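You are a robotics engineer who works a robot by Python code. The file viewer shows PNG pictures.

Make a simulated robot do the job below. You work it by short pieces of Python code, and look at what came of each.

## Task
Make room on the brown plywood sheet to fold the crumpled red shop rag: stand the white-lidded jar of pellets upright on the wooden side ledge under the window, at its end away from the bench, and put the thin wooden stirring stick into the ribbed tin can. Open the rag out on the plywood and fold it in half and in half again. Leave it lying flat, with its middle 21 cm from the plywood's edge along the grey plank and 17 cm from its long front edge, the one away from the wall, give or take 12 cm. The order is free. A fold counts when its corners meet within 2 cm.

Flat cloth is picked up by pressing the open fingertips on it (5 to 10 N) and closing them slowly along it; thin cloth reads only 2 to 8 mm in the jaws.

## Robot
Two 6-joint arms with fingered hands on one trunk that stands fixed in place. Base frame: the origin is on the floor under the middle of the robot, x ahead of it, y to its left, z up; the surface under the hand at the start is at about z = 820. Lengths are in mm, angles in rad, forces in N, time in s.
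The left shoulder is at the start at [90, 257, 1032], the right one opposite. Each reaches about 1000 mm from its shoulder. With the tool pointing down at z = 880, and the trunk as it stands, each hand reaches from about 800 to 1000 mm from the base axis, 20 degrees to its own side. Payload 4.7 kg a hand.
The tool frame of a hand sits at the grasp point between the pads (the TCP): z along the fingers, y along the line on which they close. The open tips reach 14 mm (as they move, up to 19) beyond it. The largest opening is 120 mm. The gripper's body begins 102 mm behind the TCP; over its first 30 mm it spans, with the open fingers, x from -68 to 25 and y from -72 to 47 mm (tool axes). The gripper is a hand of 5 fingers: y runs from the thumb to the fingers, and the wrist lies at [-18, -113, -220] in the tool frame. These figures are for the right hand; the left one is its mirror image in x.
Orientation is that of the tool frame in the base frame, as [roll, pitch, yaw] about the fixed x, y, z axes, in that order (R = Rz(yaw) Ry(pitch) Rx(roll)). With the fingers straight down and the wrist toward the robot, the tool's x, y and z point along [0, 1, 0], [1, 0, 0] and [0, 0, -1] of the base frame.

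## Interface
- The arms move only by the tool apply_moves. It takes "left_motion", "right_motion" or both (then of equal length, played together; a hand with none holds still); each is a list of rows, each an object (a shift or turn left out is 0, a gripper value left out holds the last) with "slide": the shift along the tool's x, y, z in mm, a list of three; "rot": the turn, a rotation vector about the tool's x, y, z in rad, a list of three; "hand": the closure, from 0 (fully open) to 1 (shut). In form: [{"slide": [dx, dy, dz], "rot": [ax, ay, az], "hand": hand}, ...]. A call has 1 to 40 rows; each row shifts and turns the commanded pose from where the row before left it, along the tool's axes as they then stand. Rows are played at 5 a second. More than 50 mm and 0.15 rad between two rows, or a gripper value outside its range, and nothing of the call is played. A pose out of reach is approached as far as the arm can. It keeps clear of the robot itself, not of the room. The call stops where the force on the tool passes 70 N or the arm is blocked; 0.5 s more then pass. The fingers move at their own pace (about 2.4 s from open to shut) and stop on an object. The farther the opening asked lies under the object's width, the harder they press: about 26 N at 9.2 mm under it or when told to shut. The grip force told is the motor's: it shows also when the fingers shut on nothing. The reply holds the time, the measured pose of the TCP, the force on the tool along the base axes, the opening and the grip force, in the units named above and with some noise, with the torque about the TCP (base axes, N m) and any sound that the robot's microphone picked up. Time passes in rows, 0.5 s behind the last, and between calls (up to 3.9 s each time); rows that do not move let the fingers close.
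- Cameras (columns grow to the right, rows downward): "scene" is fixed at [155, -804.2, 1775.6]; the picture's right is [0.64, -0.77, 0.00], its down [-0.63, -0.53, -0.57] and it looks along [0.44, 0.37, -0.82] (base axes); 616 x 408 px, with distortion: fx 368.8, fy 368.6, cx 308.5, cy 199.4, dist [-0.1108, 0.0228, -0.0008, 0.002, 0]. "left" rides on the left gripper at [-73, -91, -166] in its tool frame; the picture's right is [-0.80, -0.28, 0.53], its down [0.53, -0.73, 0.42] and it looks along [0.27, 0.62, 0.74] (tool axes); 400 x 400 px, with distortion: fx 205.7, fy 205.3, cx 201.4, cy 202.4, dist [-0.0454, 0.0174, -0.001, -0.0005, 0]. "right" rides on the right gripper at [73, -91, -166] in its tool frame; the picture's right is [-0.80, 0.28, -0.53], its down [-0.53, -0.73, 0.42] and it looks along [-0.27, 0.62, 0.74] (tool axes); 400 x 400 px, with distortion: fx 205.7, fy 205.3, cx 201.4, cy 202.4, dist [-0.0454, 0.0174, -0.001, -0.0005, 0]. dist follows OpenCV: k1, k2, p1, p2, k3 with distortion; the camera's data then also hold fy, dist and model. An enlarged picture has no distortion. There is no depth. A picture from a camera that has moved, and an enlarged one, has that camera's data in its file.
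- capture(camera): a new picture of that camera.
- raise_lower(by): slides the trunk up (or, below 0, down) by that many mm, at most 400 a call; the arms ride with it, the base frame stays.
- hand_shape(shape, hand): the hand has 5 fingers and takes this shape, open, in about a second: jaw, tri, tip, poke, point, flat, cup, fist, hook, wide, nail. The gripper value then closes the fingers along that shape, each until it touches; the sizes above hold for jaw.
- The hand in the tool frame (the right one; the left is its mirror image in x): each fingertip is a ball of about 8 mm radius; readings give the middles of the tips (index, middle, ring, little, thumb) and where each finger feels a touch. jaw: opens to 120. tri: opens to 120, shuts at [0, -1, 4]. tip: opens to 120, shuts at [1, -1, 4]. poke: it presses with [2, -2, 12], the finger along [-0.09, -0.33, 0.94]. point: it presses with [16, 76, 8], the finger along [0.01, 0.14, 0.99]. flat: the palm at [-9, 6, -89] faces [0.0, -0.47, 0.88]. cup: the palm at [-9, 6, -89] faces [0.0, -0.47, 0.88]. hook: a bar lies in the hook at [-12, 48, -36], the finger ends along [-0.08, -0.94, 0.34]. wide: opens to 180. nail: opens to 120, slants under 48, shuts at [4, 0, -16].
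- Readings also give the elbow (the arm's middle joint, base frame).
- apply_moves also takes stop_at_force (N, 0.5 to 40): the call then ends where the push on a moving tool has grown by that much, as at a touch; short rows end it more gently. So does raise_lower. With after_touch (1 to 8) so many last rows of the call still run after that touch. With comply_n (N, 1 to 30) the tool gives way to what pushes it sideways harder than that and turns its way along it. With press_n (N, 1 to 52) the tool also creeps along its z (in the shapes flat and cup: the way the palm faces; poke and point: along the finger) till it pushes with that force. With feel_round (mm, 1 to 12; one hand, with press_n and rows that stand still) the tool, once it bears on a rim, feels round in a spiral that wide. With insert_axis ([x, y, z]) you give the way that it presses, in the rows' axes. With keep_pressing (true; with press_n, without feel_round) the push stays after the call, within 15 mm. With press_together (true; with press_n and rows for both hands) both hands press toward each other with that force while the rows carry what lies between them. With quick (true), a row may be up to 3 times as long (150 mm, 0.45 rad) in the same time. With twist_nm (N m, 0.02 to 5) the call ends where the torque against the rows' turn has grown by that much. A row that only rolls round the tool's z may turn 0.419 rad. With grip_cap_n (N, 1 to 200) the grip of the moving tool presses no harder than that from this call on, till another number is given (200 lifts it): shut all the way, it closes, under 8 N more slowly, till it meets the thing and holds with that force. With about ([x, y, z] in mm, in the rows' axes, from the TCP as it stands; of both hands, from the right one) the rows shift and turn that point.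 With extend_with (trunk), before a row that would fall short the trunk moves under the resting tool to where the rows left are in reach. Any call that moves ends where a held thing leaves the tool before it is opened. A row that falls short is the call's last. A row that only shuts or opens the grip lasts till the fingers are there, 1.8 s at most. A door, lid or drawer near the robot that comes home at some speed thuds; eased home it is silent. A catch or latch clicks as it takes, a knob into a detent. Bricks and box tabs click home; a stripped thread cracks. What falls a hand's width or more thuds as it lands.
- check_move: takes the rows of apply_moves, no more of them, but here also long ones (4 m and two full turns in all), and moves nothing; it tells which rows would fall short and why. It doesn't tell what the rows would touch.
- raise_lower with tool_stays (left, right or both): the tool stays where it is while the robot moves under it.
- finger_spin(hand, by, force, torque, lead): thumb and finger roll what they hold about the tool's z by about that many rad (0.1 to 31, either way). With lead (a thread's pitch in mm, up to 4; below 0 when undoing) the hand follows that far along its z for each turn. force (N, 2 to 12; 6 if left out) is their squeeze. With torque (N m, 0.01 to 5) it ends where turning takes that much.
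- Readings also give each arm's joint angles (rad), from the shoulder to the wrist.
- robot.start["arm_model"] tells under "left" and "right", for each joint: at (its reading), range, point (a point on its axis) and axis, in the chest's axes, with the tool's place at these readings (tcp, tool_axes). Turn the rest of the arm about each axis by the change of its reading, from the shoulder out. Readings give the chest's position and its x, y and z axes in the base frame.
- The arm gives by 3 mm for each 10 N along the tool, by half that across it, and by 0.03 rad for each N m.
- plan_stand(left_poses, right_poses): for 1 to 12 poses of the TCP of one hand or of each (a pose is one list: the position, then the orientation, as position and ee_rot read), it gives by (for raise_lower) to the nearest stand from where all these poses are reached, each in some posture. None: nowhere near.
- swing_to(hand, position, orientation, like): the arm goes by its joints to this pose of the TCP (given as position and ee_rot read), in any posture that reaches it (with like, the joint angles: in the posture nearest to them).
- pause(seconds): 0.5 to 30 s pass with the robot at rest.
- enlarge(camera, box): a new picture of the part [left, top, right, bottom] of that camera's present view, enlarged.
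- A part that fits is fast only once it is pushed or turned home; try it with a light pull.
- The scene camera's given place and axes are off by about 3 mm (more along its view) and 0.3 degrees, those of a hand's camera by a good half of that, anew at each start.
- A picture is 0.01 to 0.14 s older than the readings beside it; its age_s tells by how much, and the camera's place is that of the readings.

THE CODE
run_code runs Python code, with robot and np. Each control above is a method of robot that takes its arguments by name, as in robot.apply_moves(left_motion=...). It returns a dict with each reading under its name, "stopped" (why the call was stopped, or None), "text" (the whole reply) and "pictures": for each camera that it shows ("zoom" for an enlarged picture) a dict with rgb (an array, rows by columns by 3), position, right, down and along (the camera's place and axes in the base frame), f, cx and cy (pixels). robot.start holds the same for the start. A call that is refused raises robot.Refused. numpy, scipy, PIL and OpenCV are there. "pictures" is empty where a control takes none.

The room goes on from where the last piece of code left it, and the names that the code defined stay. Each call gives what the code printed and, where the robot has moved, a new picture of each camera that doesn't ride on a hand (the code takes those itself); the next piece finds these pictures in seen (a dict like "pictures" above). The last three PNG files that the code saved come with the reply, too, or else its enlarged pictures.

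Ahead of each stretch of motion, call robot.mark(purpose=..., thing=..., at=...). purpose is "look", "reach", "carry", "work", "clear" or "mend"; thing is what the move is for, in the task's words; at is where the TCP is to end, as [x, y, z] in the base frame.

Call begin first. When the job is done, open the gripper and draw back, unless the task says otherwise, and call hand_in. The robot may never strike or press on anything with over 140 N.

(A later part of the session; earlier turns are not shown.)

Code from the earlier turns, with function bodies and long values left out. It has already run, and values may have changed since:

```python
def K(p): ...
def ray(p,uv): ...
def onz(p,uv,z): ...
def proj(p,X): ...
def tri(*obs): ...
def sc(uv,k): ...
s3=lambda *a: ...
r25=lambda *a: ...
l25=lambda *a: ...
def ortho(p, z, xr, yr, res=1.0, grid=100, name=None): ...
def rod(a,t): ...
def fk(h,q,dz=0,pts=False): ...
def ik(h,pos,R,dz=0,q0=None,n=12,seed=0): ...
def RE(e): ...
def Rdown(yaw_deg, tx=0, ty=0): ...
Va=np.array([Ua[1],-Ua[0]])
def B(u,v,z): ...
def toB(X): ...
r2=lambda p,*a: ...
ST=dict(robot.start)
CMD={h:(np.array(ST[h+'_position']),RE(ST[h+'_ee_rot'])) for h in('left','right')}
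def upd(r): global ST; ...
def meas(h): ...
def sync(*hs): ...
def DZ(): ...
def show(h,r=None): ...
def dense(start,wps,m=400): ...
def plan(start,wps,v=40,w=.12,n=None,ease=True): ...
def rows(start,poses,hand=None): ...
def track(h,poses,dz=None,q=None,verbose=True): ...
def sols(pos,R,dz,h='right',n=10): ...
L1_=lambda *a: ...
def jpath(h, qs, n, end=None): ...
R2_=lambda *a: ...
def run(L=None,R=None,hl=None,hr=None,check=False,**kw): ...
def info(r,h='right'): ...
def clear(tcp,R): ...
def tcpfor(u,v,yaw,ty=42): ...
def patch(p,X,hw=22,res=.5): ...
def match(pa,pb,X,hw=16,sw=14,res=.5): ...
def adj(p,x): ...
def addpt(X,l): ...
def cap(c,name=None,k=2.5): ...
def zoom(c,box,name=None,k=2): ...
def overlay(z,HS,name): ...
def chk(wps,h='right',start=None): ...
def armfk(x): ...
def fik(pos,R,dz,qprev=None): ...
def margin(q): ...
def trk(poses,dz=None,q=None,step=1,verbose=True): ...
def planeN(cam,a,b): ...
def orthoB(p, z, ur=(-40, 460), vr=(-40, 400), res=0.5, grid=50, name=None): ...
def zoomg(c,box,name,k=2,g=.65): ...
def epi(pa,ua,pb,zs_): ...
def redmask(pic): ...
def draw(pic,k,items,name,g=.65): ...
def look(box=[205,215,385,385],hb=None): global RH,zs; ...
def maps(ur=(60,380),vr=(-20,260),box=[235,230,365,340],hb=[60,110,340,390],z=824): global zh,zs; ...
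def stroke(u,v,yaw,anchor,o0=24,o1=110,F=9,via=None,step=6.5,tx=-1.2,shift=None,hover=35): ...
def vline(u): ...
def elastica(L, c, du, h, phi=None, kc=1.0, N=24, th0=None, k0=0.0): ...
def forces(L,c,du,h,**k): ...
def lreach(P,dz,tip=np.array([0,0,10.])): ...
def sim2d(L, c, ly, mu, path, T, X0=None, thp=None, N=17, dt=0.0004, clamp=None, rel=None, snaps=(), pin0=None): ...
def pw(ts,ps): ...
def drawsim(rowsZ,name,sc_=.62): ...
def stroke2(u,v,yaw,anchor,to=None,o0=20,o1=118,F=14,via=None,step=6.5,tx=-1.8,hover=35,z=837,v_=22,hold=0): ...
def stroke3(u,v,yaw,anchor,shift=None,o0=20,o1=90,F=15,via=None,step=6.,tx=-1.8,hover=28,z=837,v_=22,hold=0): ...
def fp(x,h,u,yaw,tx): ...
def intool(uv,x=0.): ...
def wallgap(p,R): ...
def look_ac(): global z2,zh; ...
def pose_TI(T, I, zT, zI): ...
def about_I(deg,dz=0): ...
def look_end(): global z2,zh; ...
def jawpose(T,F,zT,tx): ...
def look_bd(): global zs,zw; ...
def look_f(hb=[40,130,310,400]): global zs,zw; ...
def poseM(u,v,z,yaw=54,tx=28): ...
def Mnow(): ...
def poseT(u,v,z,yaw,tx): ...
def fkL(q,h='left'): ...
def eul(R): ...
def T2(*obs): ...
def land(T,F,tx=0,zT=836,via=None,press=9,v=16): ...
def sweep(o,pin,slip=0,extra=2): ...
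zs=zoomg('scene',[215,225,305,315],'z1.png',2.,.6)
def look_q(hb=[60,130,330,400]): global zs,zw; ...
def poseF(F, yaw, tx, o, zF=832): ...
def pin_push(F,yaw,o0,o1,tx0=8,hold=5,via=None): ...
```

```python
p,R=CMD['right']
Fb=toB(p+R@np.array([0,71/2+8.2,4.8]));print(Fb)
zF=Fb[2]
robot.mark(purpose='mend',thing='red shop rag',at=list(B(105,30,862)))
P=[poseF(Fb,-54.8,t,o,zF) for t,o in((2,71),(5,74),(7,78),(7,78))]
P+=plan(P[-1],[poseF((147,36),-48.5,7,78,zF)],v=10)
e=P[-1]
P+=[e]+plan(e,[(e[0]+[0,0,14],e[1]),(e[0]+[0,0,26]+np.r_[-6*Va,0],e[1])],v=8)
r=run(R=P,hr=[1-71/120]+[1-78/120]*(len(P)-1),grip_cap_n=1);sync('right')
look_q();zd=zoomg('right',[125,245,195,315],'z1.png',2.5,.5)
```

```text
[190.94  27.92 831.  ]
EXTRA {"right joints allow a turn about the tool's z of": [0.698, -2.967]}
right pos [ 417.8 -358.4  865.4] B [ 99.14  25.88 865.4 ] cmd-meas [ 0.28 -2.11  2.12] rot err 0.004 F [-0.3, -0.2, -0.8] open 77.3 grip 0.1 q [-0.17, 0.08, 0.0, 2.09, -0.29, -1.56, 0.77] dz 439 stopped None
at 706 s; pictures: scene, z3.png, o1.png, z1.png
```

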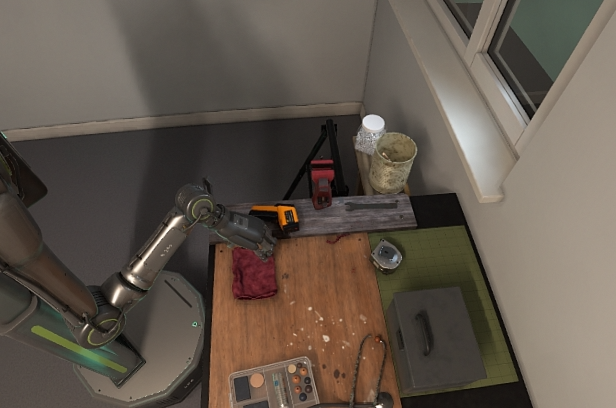

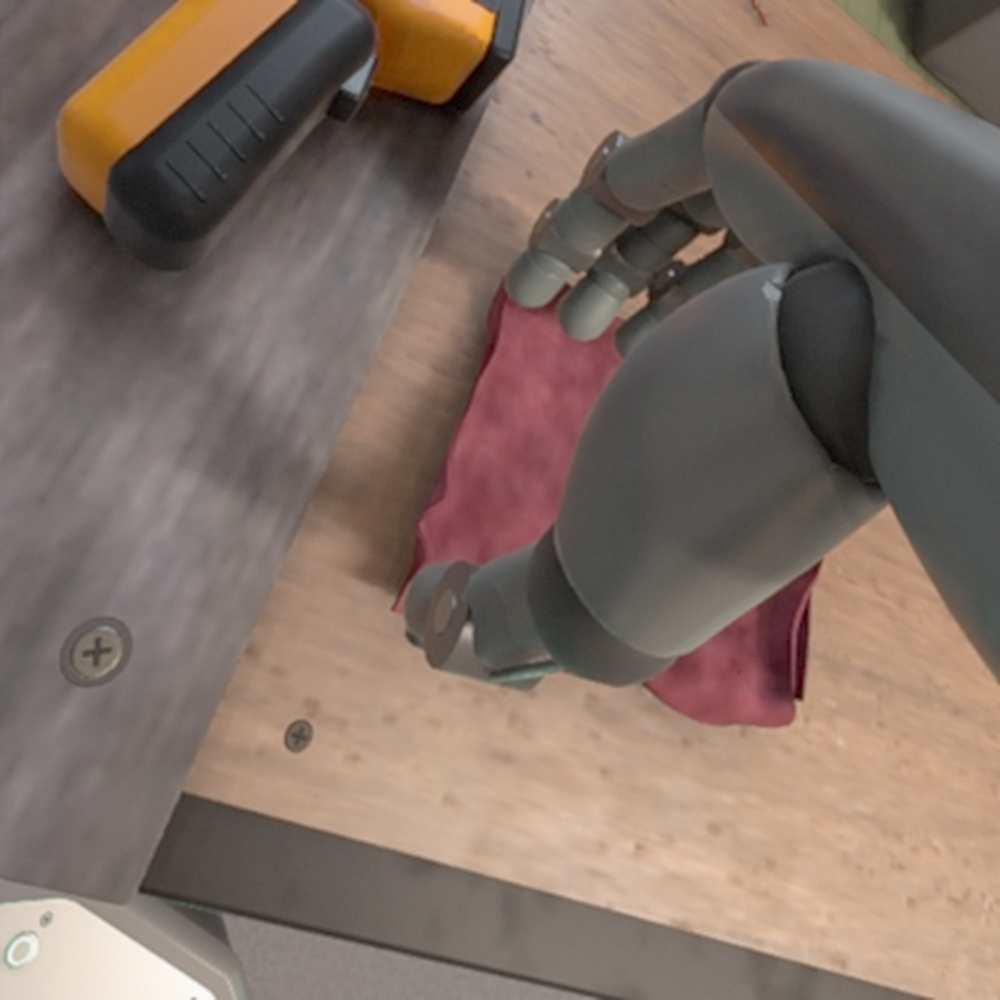

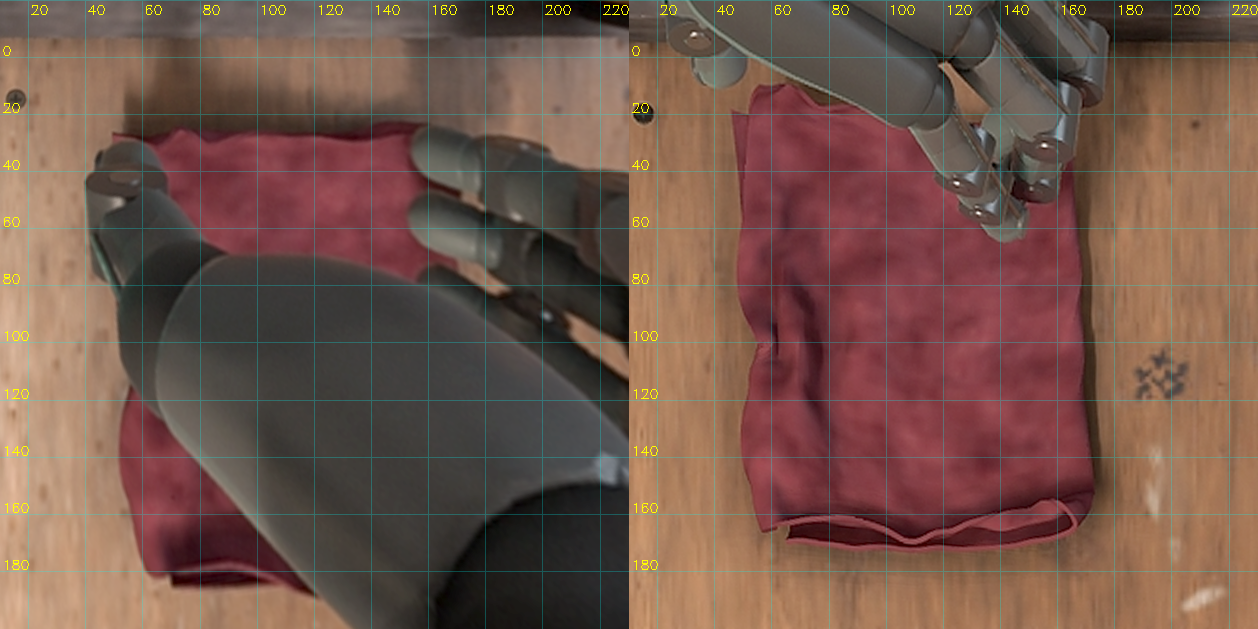

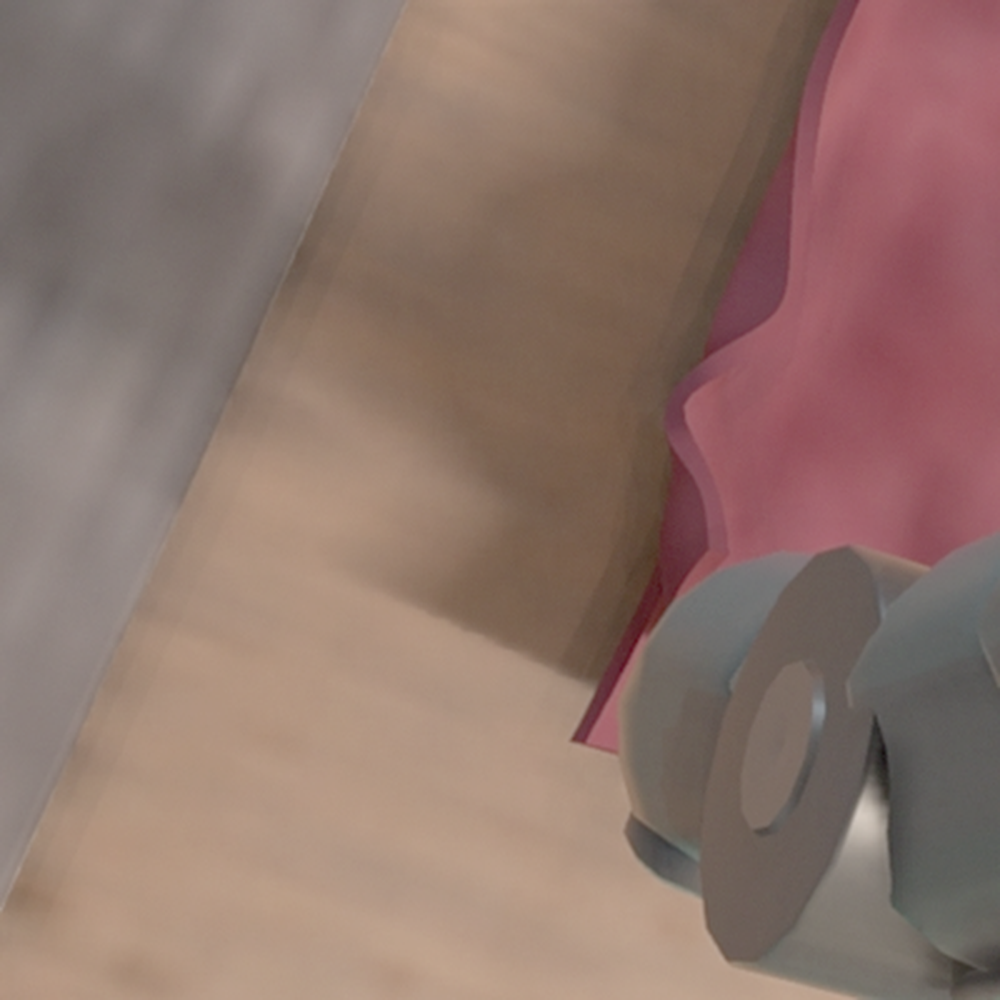

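```python
zs2=zoomg('scene',[226,240,256,260],'z2.png',2.,.5)
```

```text
at 706 s; pictures: z2.png
```

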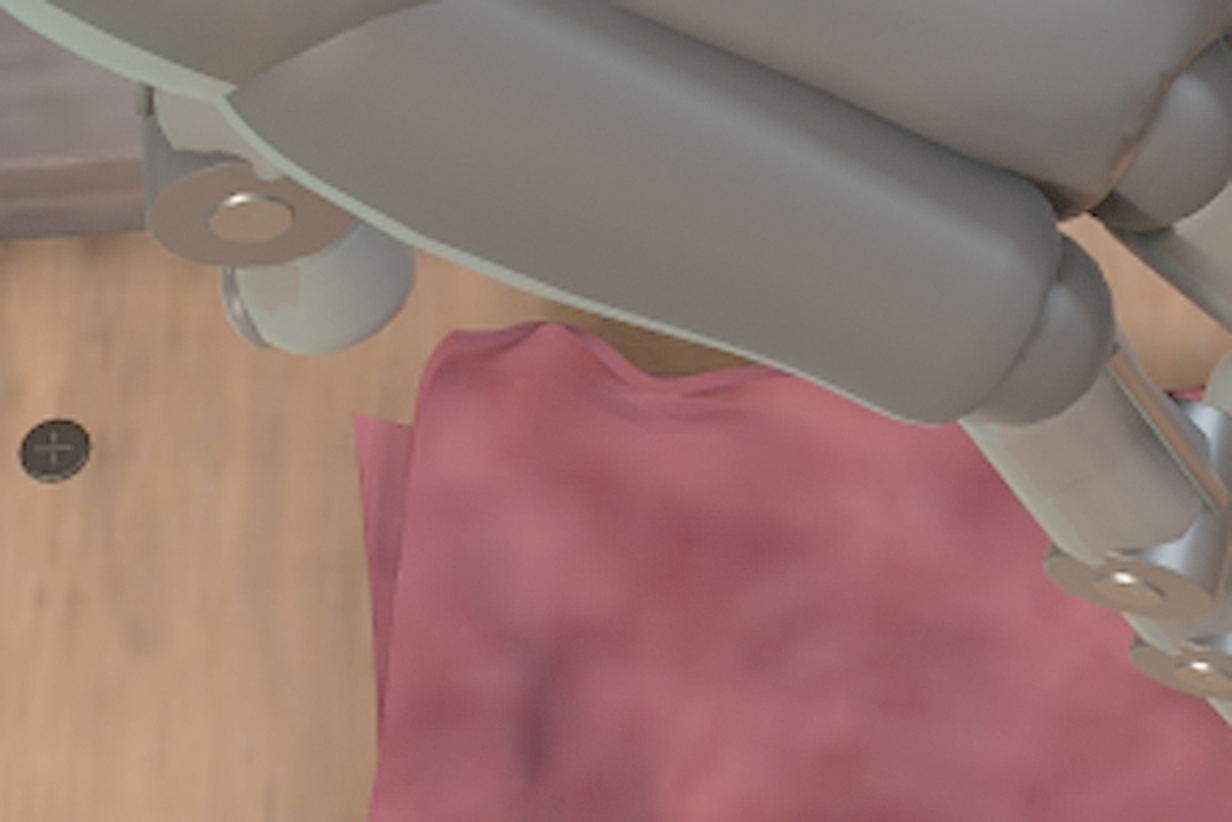

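```python
print('D',T2((zs2,(353,414),2),(zd,(572,741),2.5)))
print('B',T2((zs2,(455,333),2),(zd,(722,552),2.5)))
print('kink',T2((zs2,(550,325),2),(zd,(680,410),2.5)))
print('k2',T2((zs2,(665,385),2),(zd,(780,310),2.5)))
```

```text
D (array([ 47.9,  23.3, 835.2]), [0.4, 0.4])
B (array([ 60.7,  23.1, 850.4]), [0.3, 0.3])
kink (array([ 69.1,  19.3, 843.6]), [0.4, 0.4])
k2 (array([ 79.6,  25.2, 839.4]), [0.3, 0.3])
at 706 s; pictures: none, as the robot has not moved
```

```python
robot.mark(purpose='mend',thing='red shop rag',at=list(B(102,29,836)))
r=pin_push((150,37),-53.0,54,80)
look_q();zd=zoomg('right',[140,255,200,315],'z1.png',2.5,.5)
```

```text
EXTRA {"right joints allow a turn about the tool's z of": [0.698, -2.967]}
right pos [ 424.8 -374.6  845.5] B [115.54  32.39 845.5 ] cmd-meas [ 0.53 -0.32  0.15] rot err 0.002 F [-0.1, -0.1, -0.1] open 54.5 grip 0.1 q [-0.15, 0.12, 0.0, 2.01, -0.28, -1.55, 0.88] dz 439 stopped None
EXTRA {'left_mean force': [0.2, 0.08, -0.07], 'right_mean force': [0.38, -0.69, 3.63], "right joints allow a turn about the tool's z of": [0.873, -2.967]}
right pos [ 424.8 -376.1  840.9] B [116.6   33.45 840.9 ] cmd-meas [0. 0. 0.] rot err 0.000 F [0.8, -1.5, 7.6] open 53.1 grip 0.0 q [-0.15, 0.11, 0.0, 1.99, -0.29, -1.52, 0.88] dz 442 stopped None
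['right_ft_torque: [-0.23, -0.22, 0.0]', 'right_fingertips: [[7.2, 35.3, 5.5], [-13.1, 35.2, 4.8], [-33.0, 35.7, 1.6], [-50.1, 38.7, -15.1], [0.2, -36.4, 3.2]]']
EXTRA {"right joints allow a turn about the tool's z of": [1.047, -3.142]}
right pos [ 417.  -364.2  835.6] B [102.67  30.55 835.6 ] cmd-meas [-0.66 -0.67 -0.14] rot err 0.002 F [1.9, 0.1, 6.5] open 79.7 grip 0.6 q [-0.23, -0.02, 0.0, 2.0, -0.51, -1.34, 0.86] dz 441 stopped None
['right_ft_torque: [-0.29, -0.14, 0.05]', 'right_fingertips: [[6.7, 50.8, 5.1], [-13.1, 50.2, 4.2], [-31.9, 44.8, 1.2], [-48.9, 42.6, -14.0], [0.5, -48.4, 2.4]]']
at 712 s; pictures: scene, z3.png, o1.png, z1.png
```

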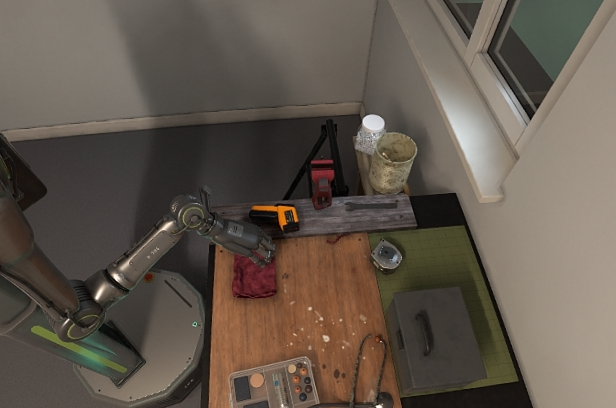

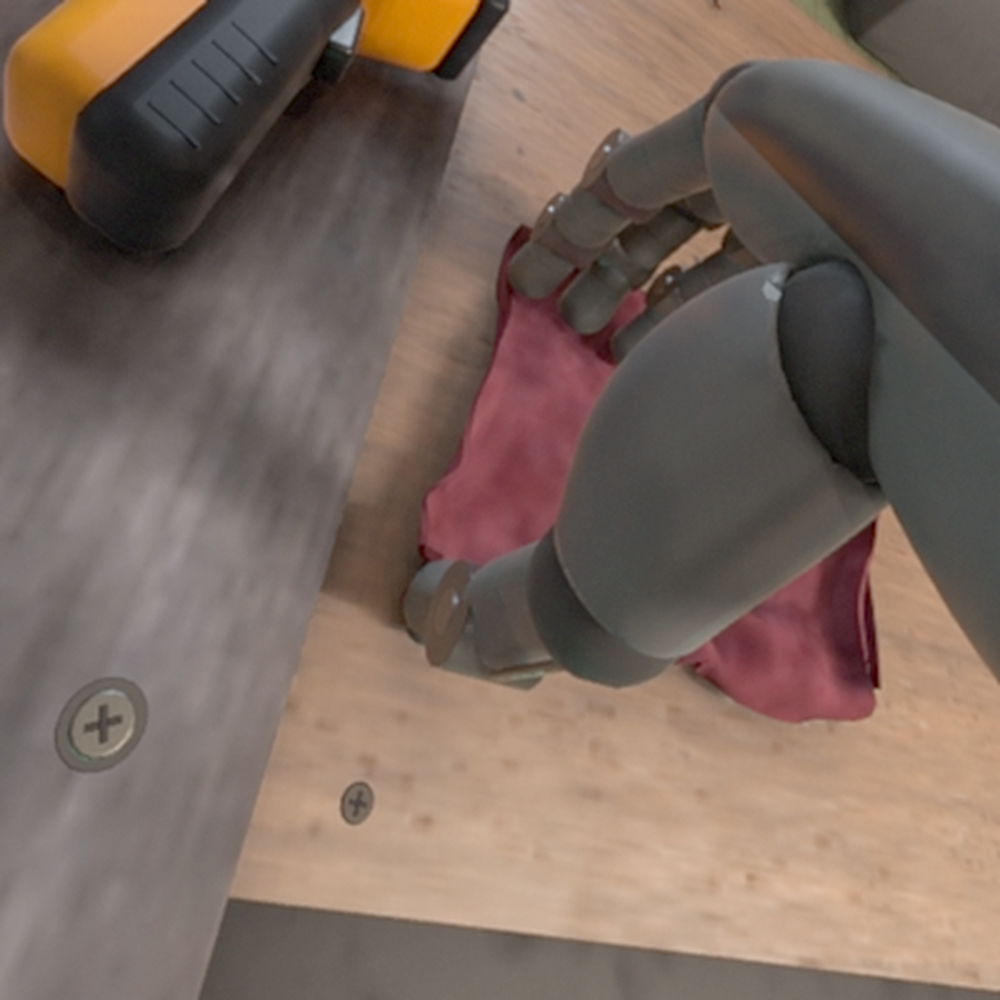

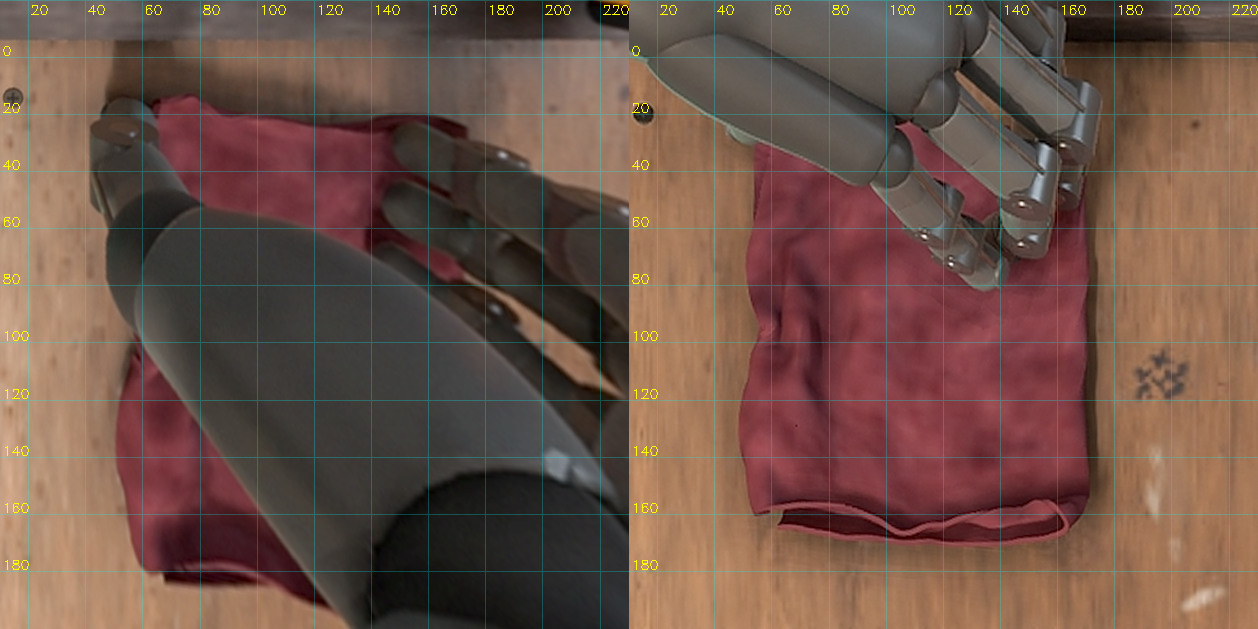

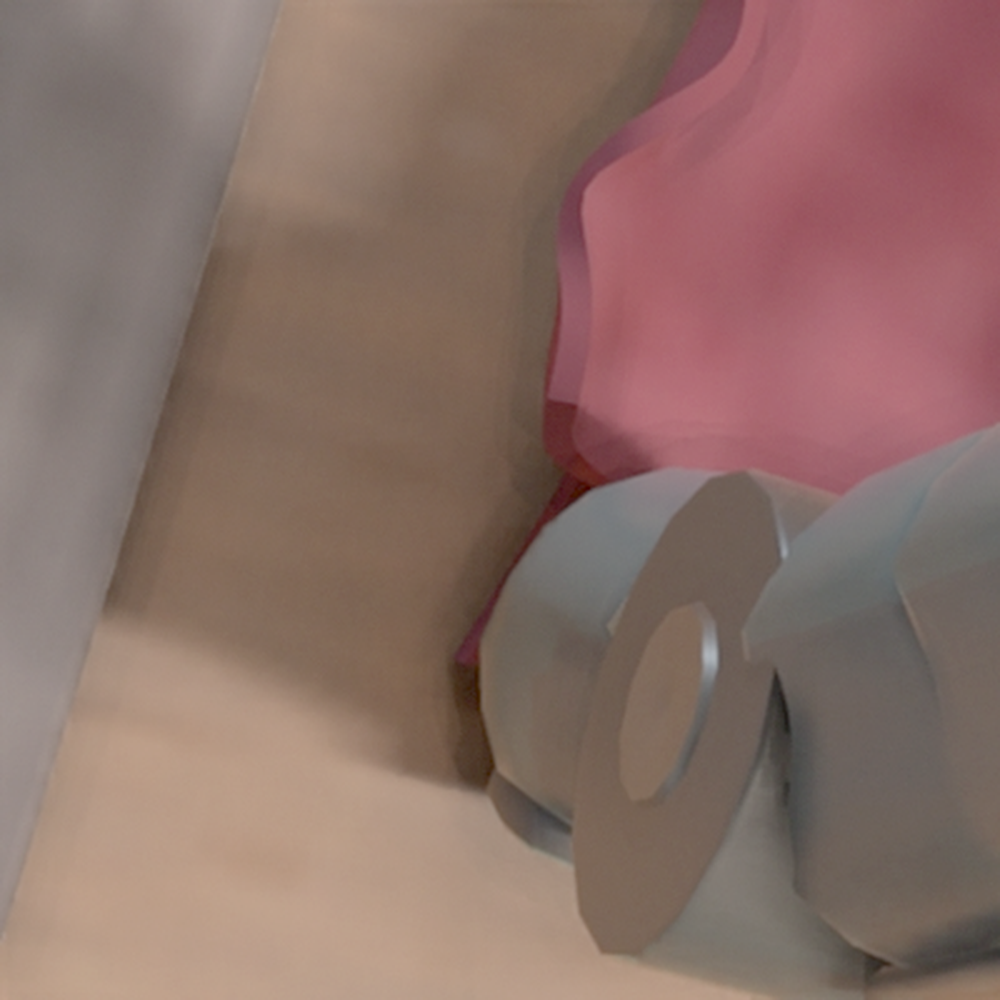

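```python
r=upd(robot.pause(seconds=3))
p,R=CMD['right']
T=(B(108,168,885),Rdown(42,tx=0))
robot.mark(purpose='reach',thing='red shop rag',at=list(T[0]))
P=[(p+[0,0,3],R),(p+[0,0,8],R),(p+[0,0,15],R)]
P+=plan(P[-1],[(p+[0,0,35]+np.r_[10*Va,0],R),T],v=25,w=.13)
h=1-80/120
r=run(R=P,hr=[h,h]+[0.0]*(len(P)-2),grip_cap_n=200)
r=upd(robot.hand_shape(shape='tip',hand='right'));sync('right');info(r)
look_q([20,110,310,400])
```

```text
EXTRA {"right joints allow a turn about the tool's z of": [2.443, -1.571]}
right pos [ 323.4 -464.6  881. ] B [107.48 167.73 881.  ] cmd-meas [ 0.17 -0.56  4.  ] rot err 0.010 F [0.3, -0.2, 0.6] open 113.4 grip 0.1 q [-0.44, 0.84, 0.0, 1.95, 1.23, -0.9, -0.77] dz 442 stopped None
['right_ft_torque: [0.03, -0.04, -0.01]', 'right_fingertips: [[1.4, 68.2, 3.4], [-11.3, -4.2, -50.1], [-29.4, -8.8, -62.9], [-44.0, -11.0, -68.4], [0.5, -69.5, 2.7]]']
at 722 s; pictures: scene, z3.png, z1.png, o1.png
```

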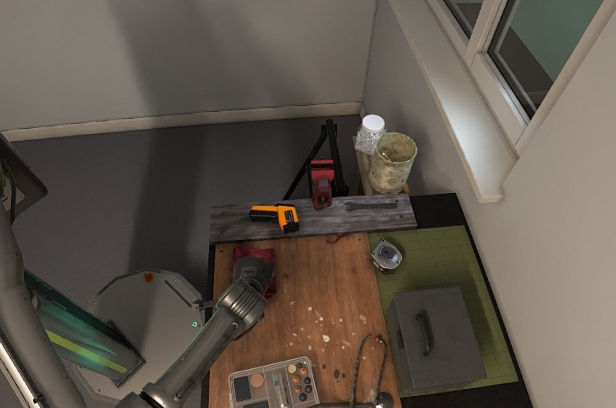

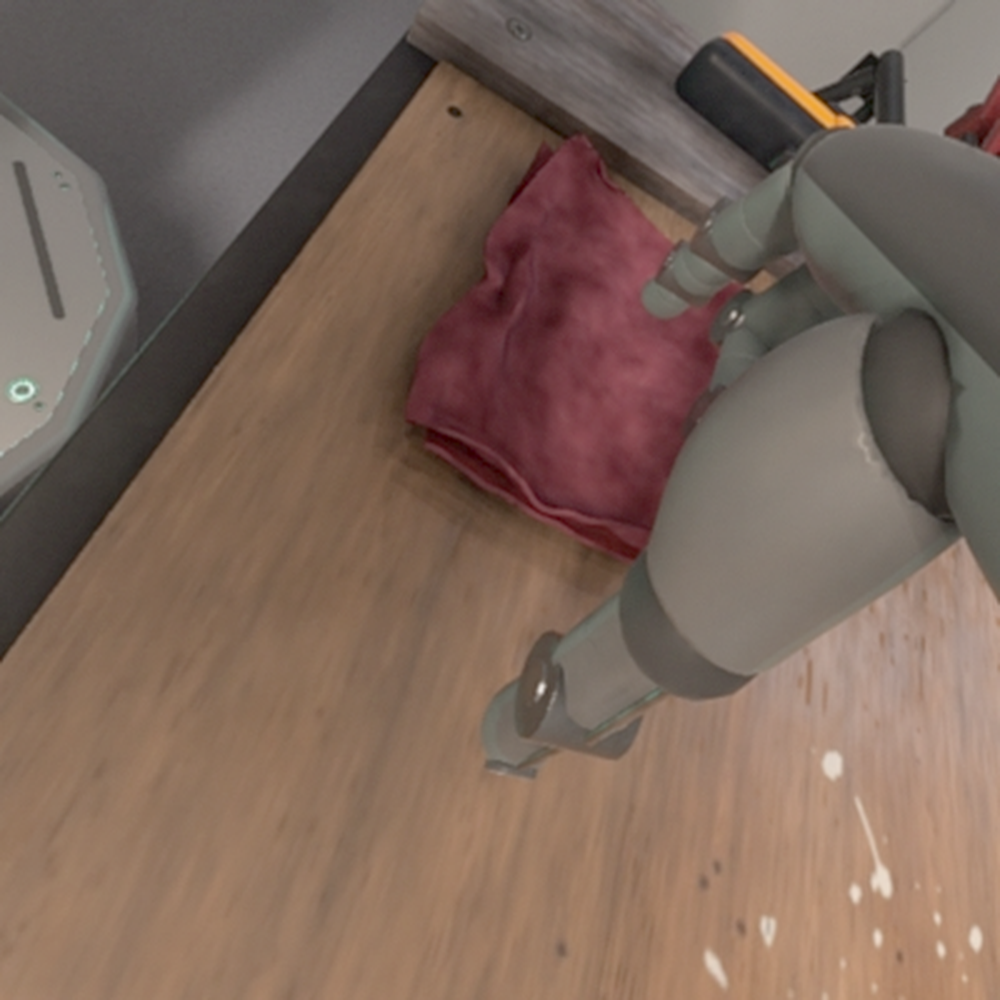

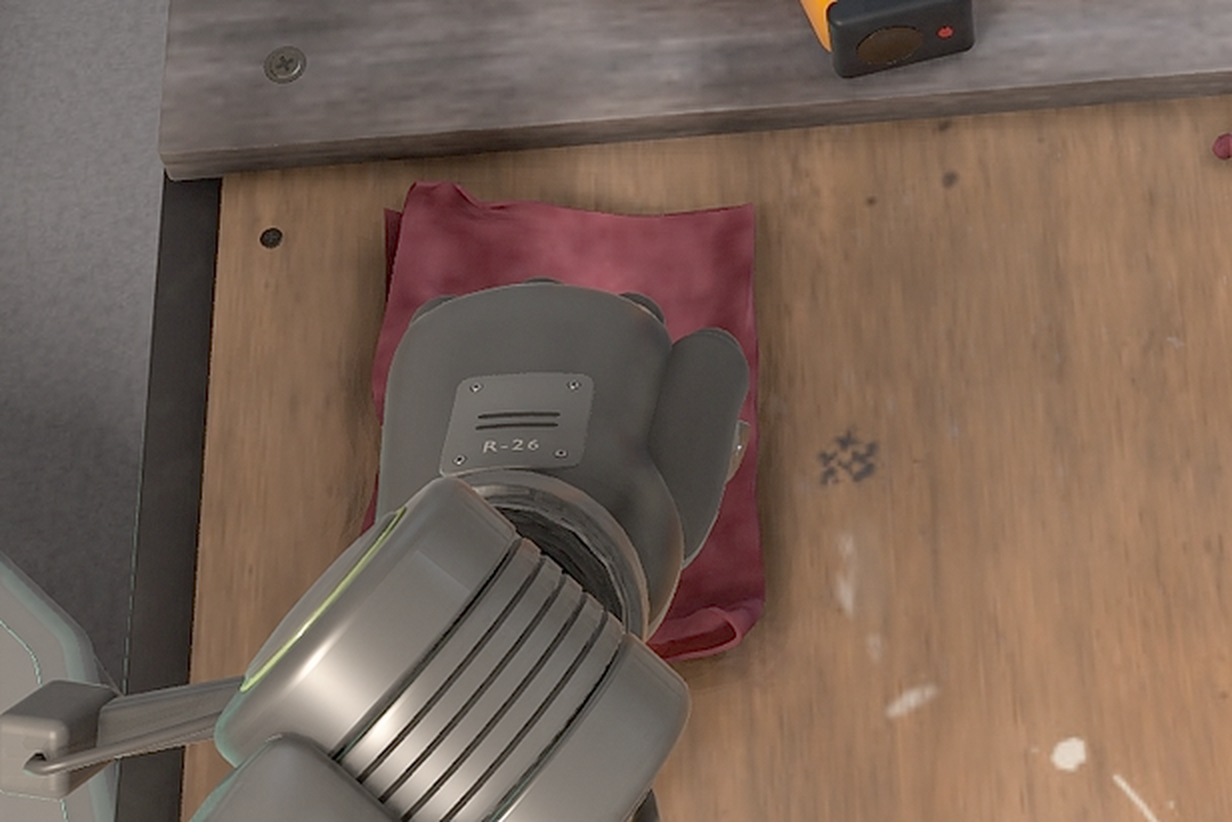

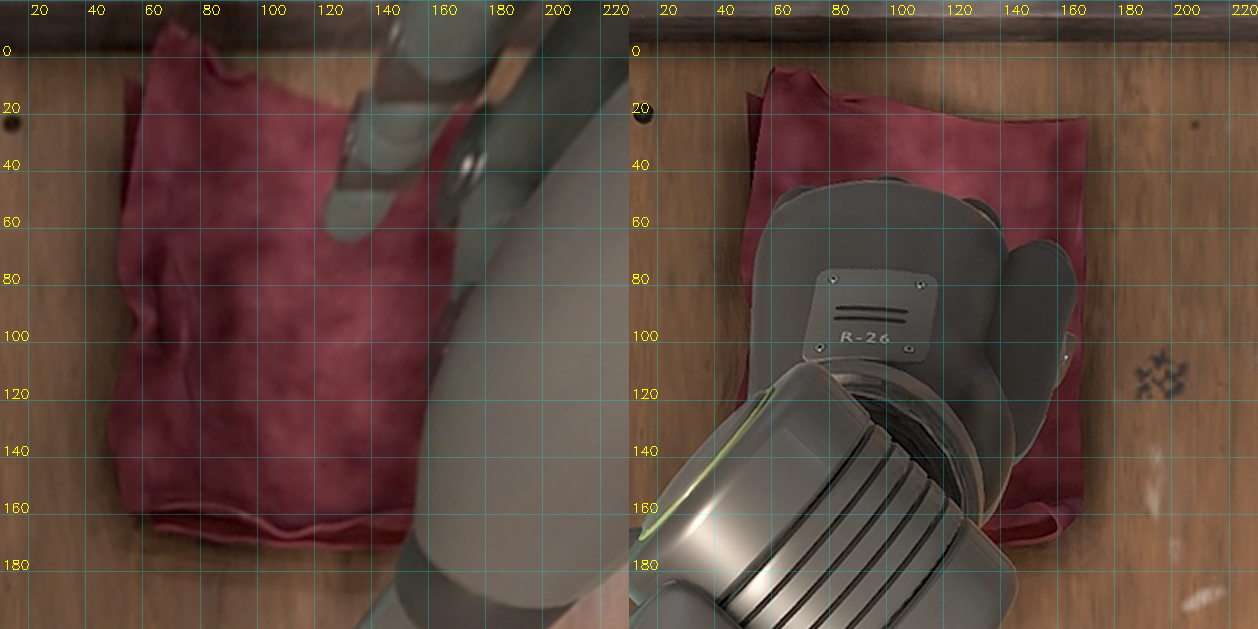

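```python
za=zoomg('right',[150,130,210,190],'z1.png',2.5,.5)
zs2=zoomg('scene',[232,238,262,258],'z2.png',2.,.5)
zb=zoomg('right',[125,205,215,295],'z3.png',2.5,.5)
```

```text
at 726 s; pictures: z1.png, z2.png, z3.png
```

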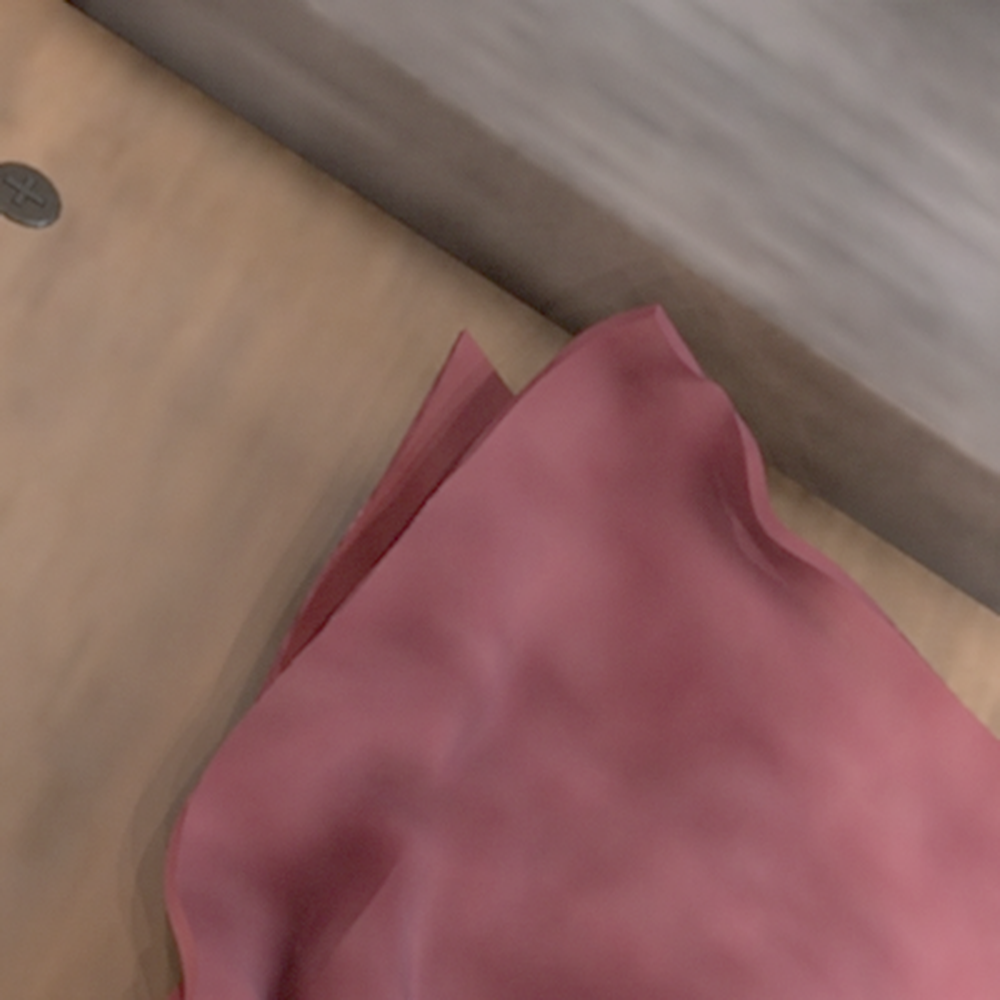

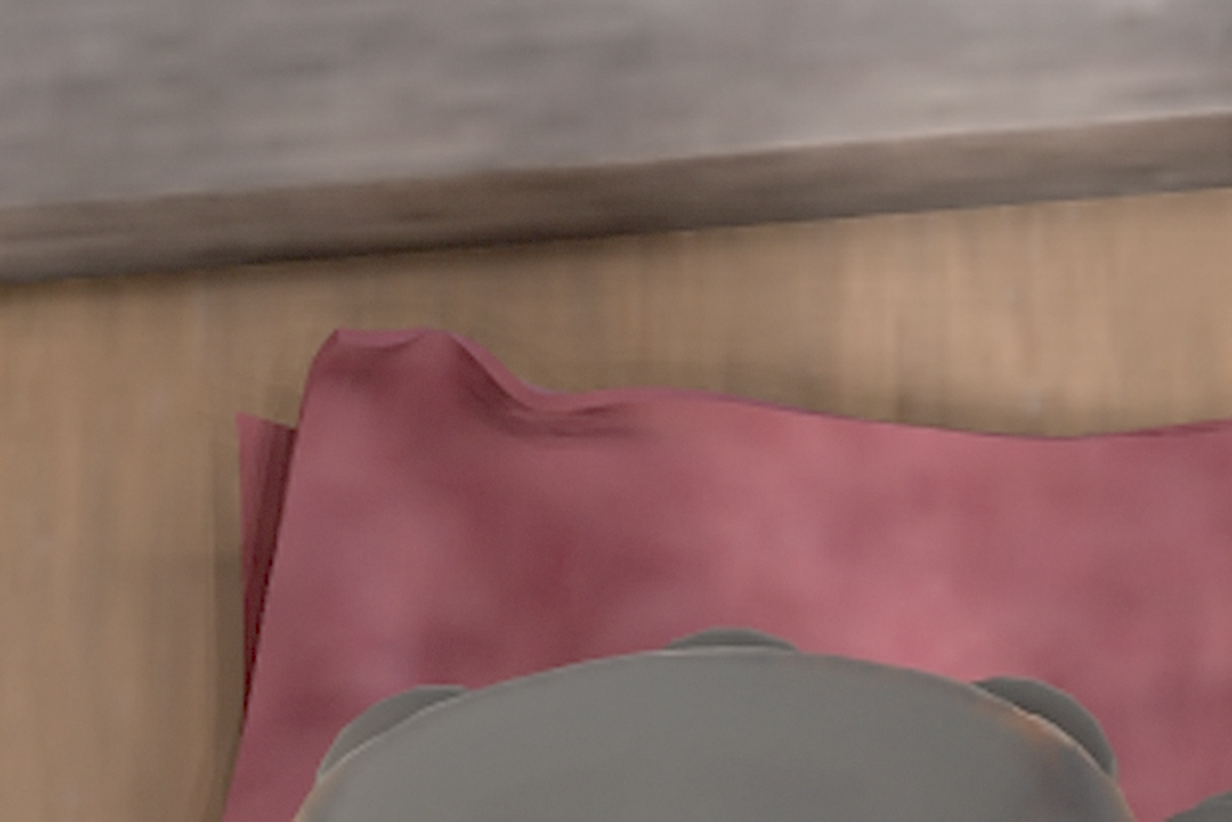

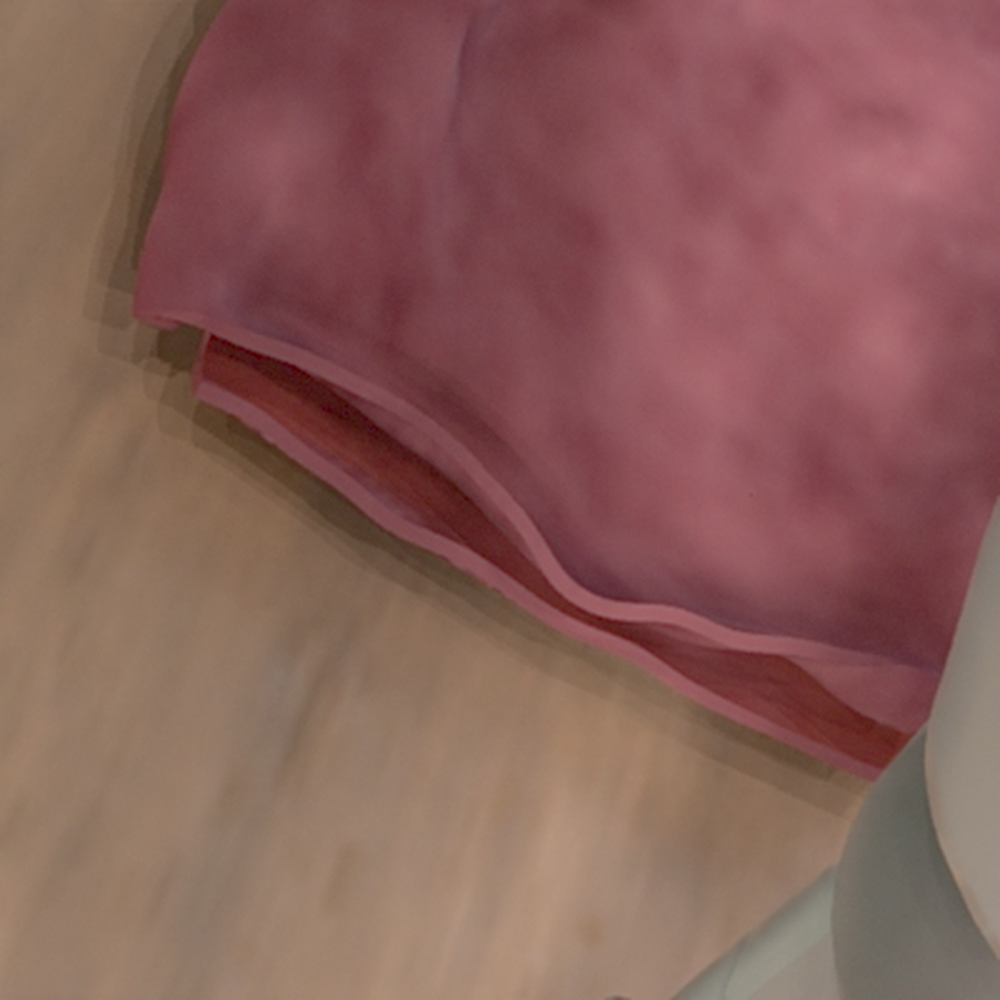

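```python
print('D',T2((zs2,(237,412),2),(za,(465,330),2.5)))
print('B',T2((zs2,(337,332),2),(za,(658,307),2.5)))
print('cam',toB(zb['position']),toB(zs['position']))
for n,uv in (('A',(135,312)),('C',(198,393)),('top mid',(590,605)),('low mid',(575,630))):
    print(n,[np.round(toB(onz(zb,np.array(uv)/2.5,z)),1) for z in (830,838,846)])
```

```text
D (array([ 53. ,  17.8, 836.1]), [0.2, 0.2])
B (array([ 65.6,  17.3, 850.4]), [0.2, 0.2])
cam [  30.97  254.78 1047.97] [ 228.37  523.89 1775.62]
A [array([ 54.5, 162. , 830. ]), array([ 53.7, 165.4, 838. ]), array([ 52.8, 168.8, 846. ])]
C [array([ 63.6, 166.8, 830. ]), array([ 62.4, 170. , 838. ]), array([ 61.2, 173.2, 846. ])]
top mid [array([110.2, 169.3, 830. ]), array([107.3, 172.4, 838. ]), array([104.4, 175.6, 846. ])]
low mid [array([109.5, 172.4, 830. ]), array([106.6, 175.4, 838. ]), array([103.7, 178.5, 846. ])]
at 726 s; pictures: none, as the robot has not moved
```

```python
Tp=(118,68)
p,R,o=pose_TI(Tp,(82,34),838,850);print(o)
robot.mark(purpose='mend',thing='red shop rag',at=list(p))
P=plan(CMD['right'],[(p+[0,0,30],R),(p,R)],n=15)
if run(R=P,hr=1-o/120,check=True):
    r=run(R=P,hr=1-o/120,grip_cap_n=200)
    r=run(R=[CMD['right']]*4,hr=1-o/120,press_n=5,grip_cap_n=1);info(r)
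def tips(h='right'):
    p,R=meas(h);return np.array([toB(p+R@np.array(t)) for t in ST[h+'_fingertips']])
print(np.round(tips(),1))
look_q();zd=zoomg('right',[150,170,230,250],'z1.png',2.5,.5)
```

```text
32.950956811427986
every row is in reach
EXTRA {"right joints allow a turn about the tool's z of": [3.316, -0.698]}
right pos [ 399.3 -375.4  847.9] B [ 98.08  50.98 847.9 ] cmd-meas [ 1.65 -1.48 -0.02] rot err 0.004 F [-0.1, 0.1, 0.2] open 30.4 grip 0.0 q [-0.02, 0.59, 0.0, 1.51, 1.47, -1.58, -1.67] dz 441 stopped None
EXTRA {'left_mean force': [0.03, -0.04, 0.2], 'right_mean force': [0.06, -0.16, 0.4], "right joints allow a turn about the tool's z of": [3.316, -0.698]}
right pos [ 398.9 -374.   842.1] B [ 96.8   50.28 842.1 ] cmd-meas [0. 0. 0.] rot err 0.000 F [-0.1, -1.0, 2.8] open 30.4 grip 0.1 q [-0.02, 0.58, 0.0, 1.5, 1.46, -1.58, -1.68] dz 441 stopped None
['right_ft_torque: [-0.09, 0.03, -0.01]', 'right_fingertips: [[-0.3, 23.9, 5.4], [-10.2, -4.0, -55.7], [-29.2, -9.6, -66.2], [-43.9, -8.9, -72.7], [-0.2, -25.8, 4.1]]']
[[ 79.2  33.3 842.5]
 [116.2  54.6 895.3]
 [135.   46.2 904.2]
 [145.7  36.1 910.7]
 [114.5  66.6 832. ]]
at 731 s; pictures: scene, z3.png, o1.png, z1.png
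```

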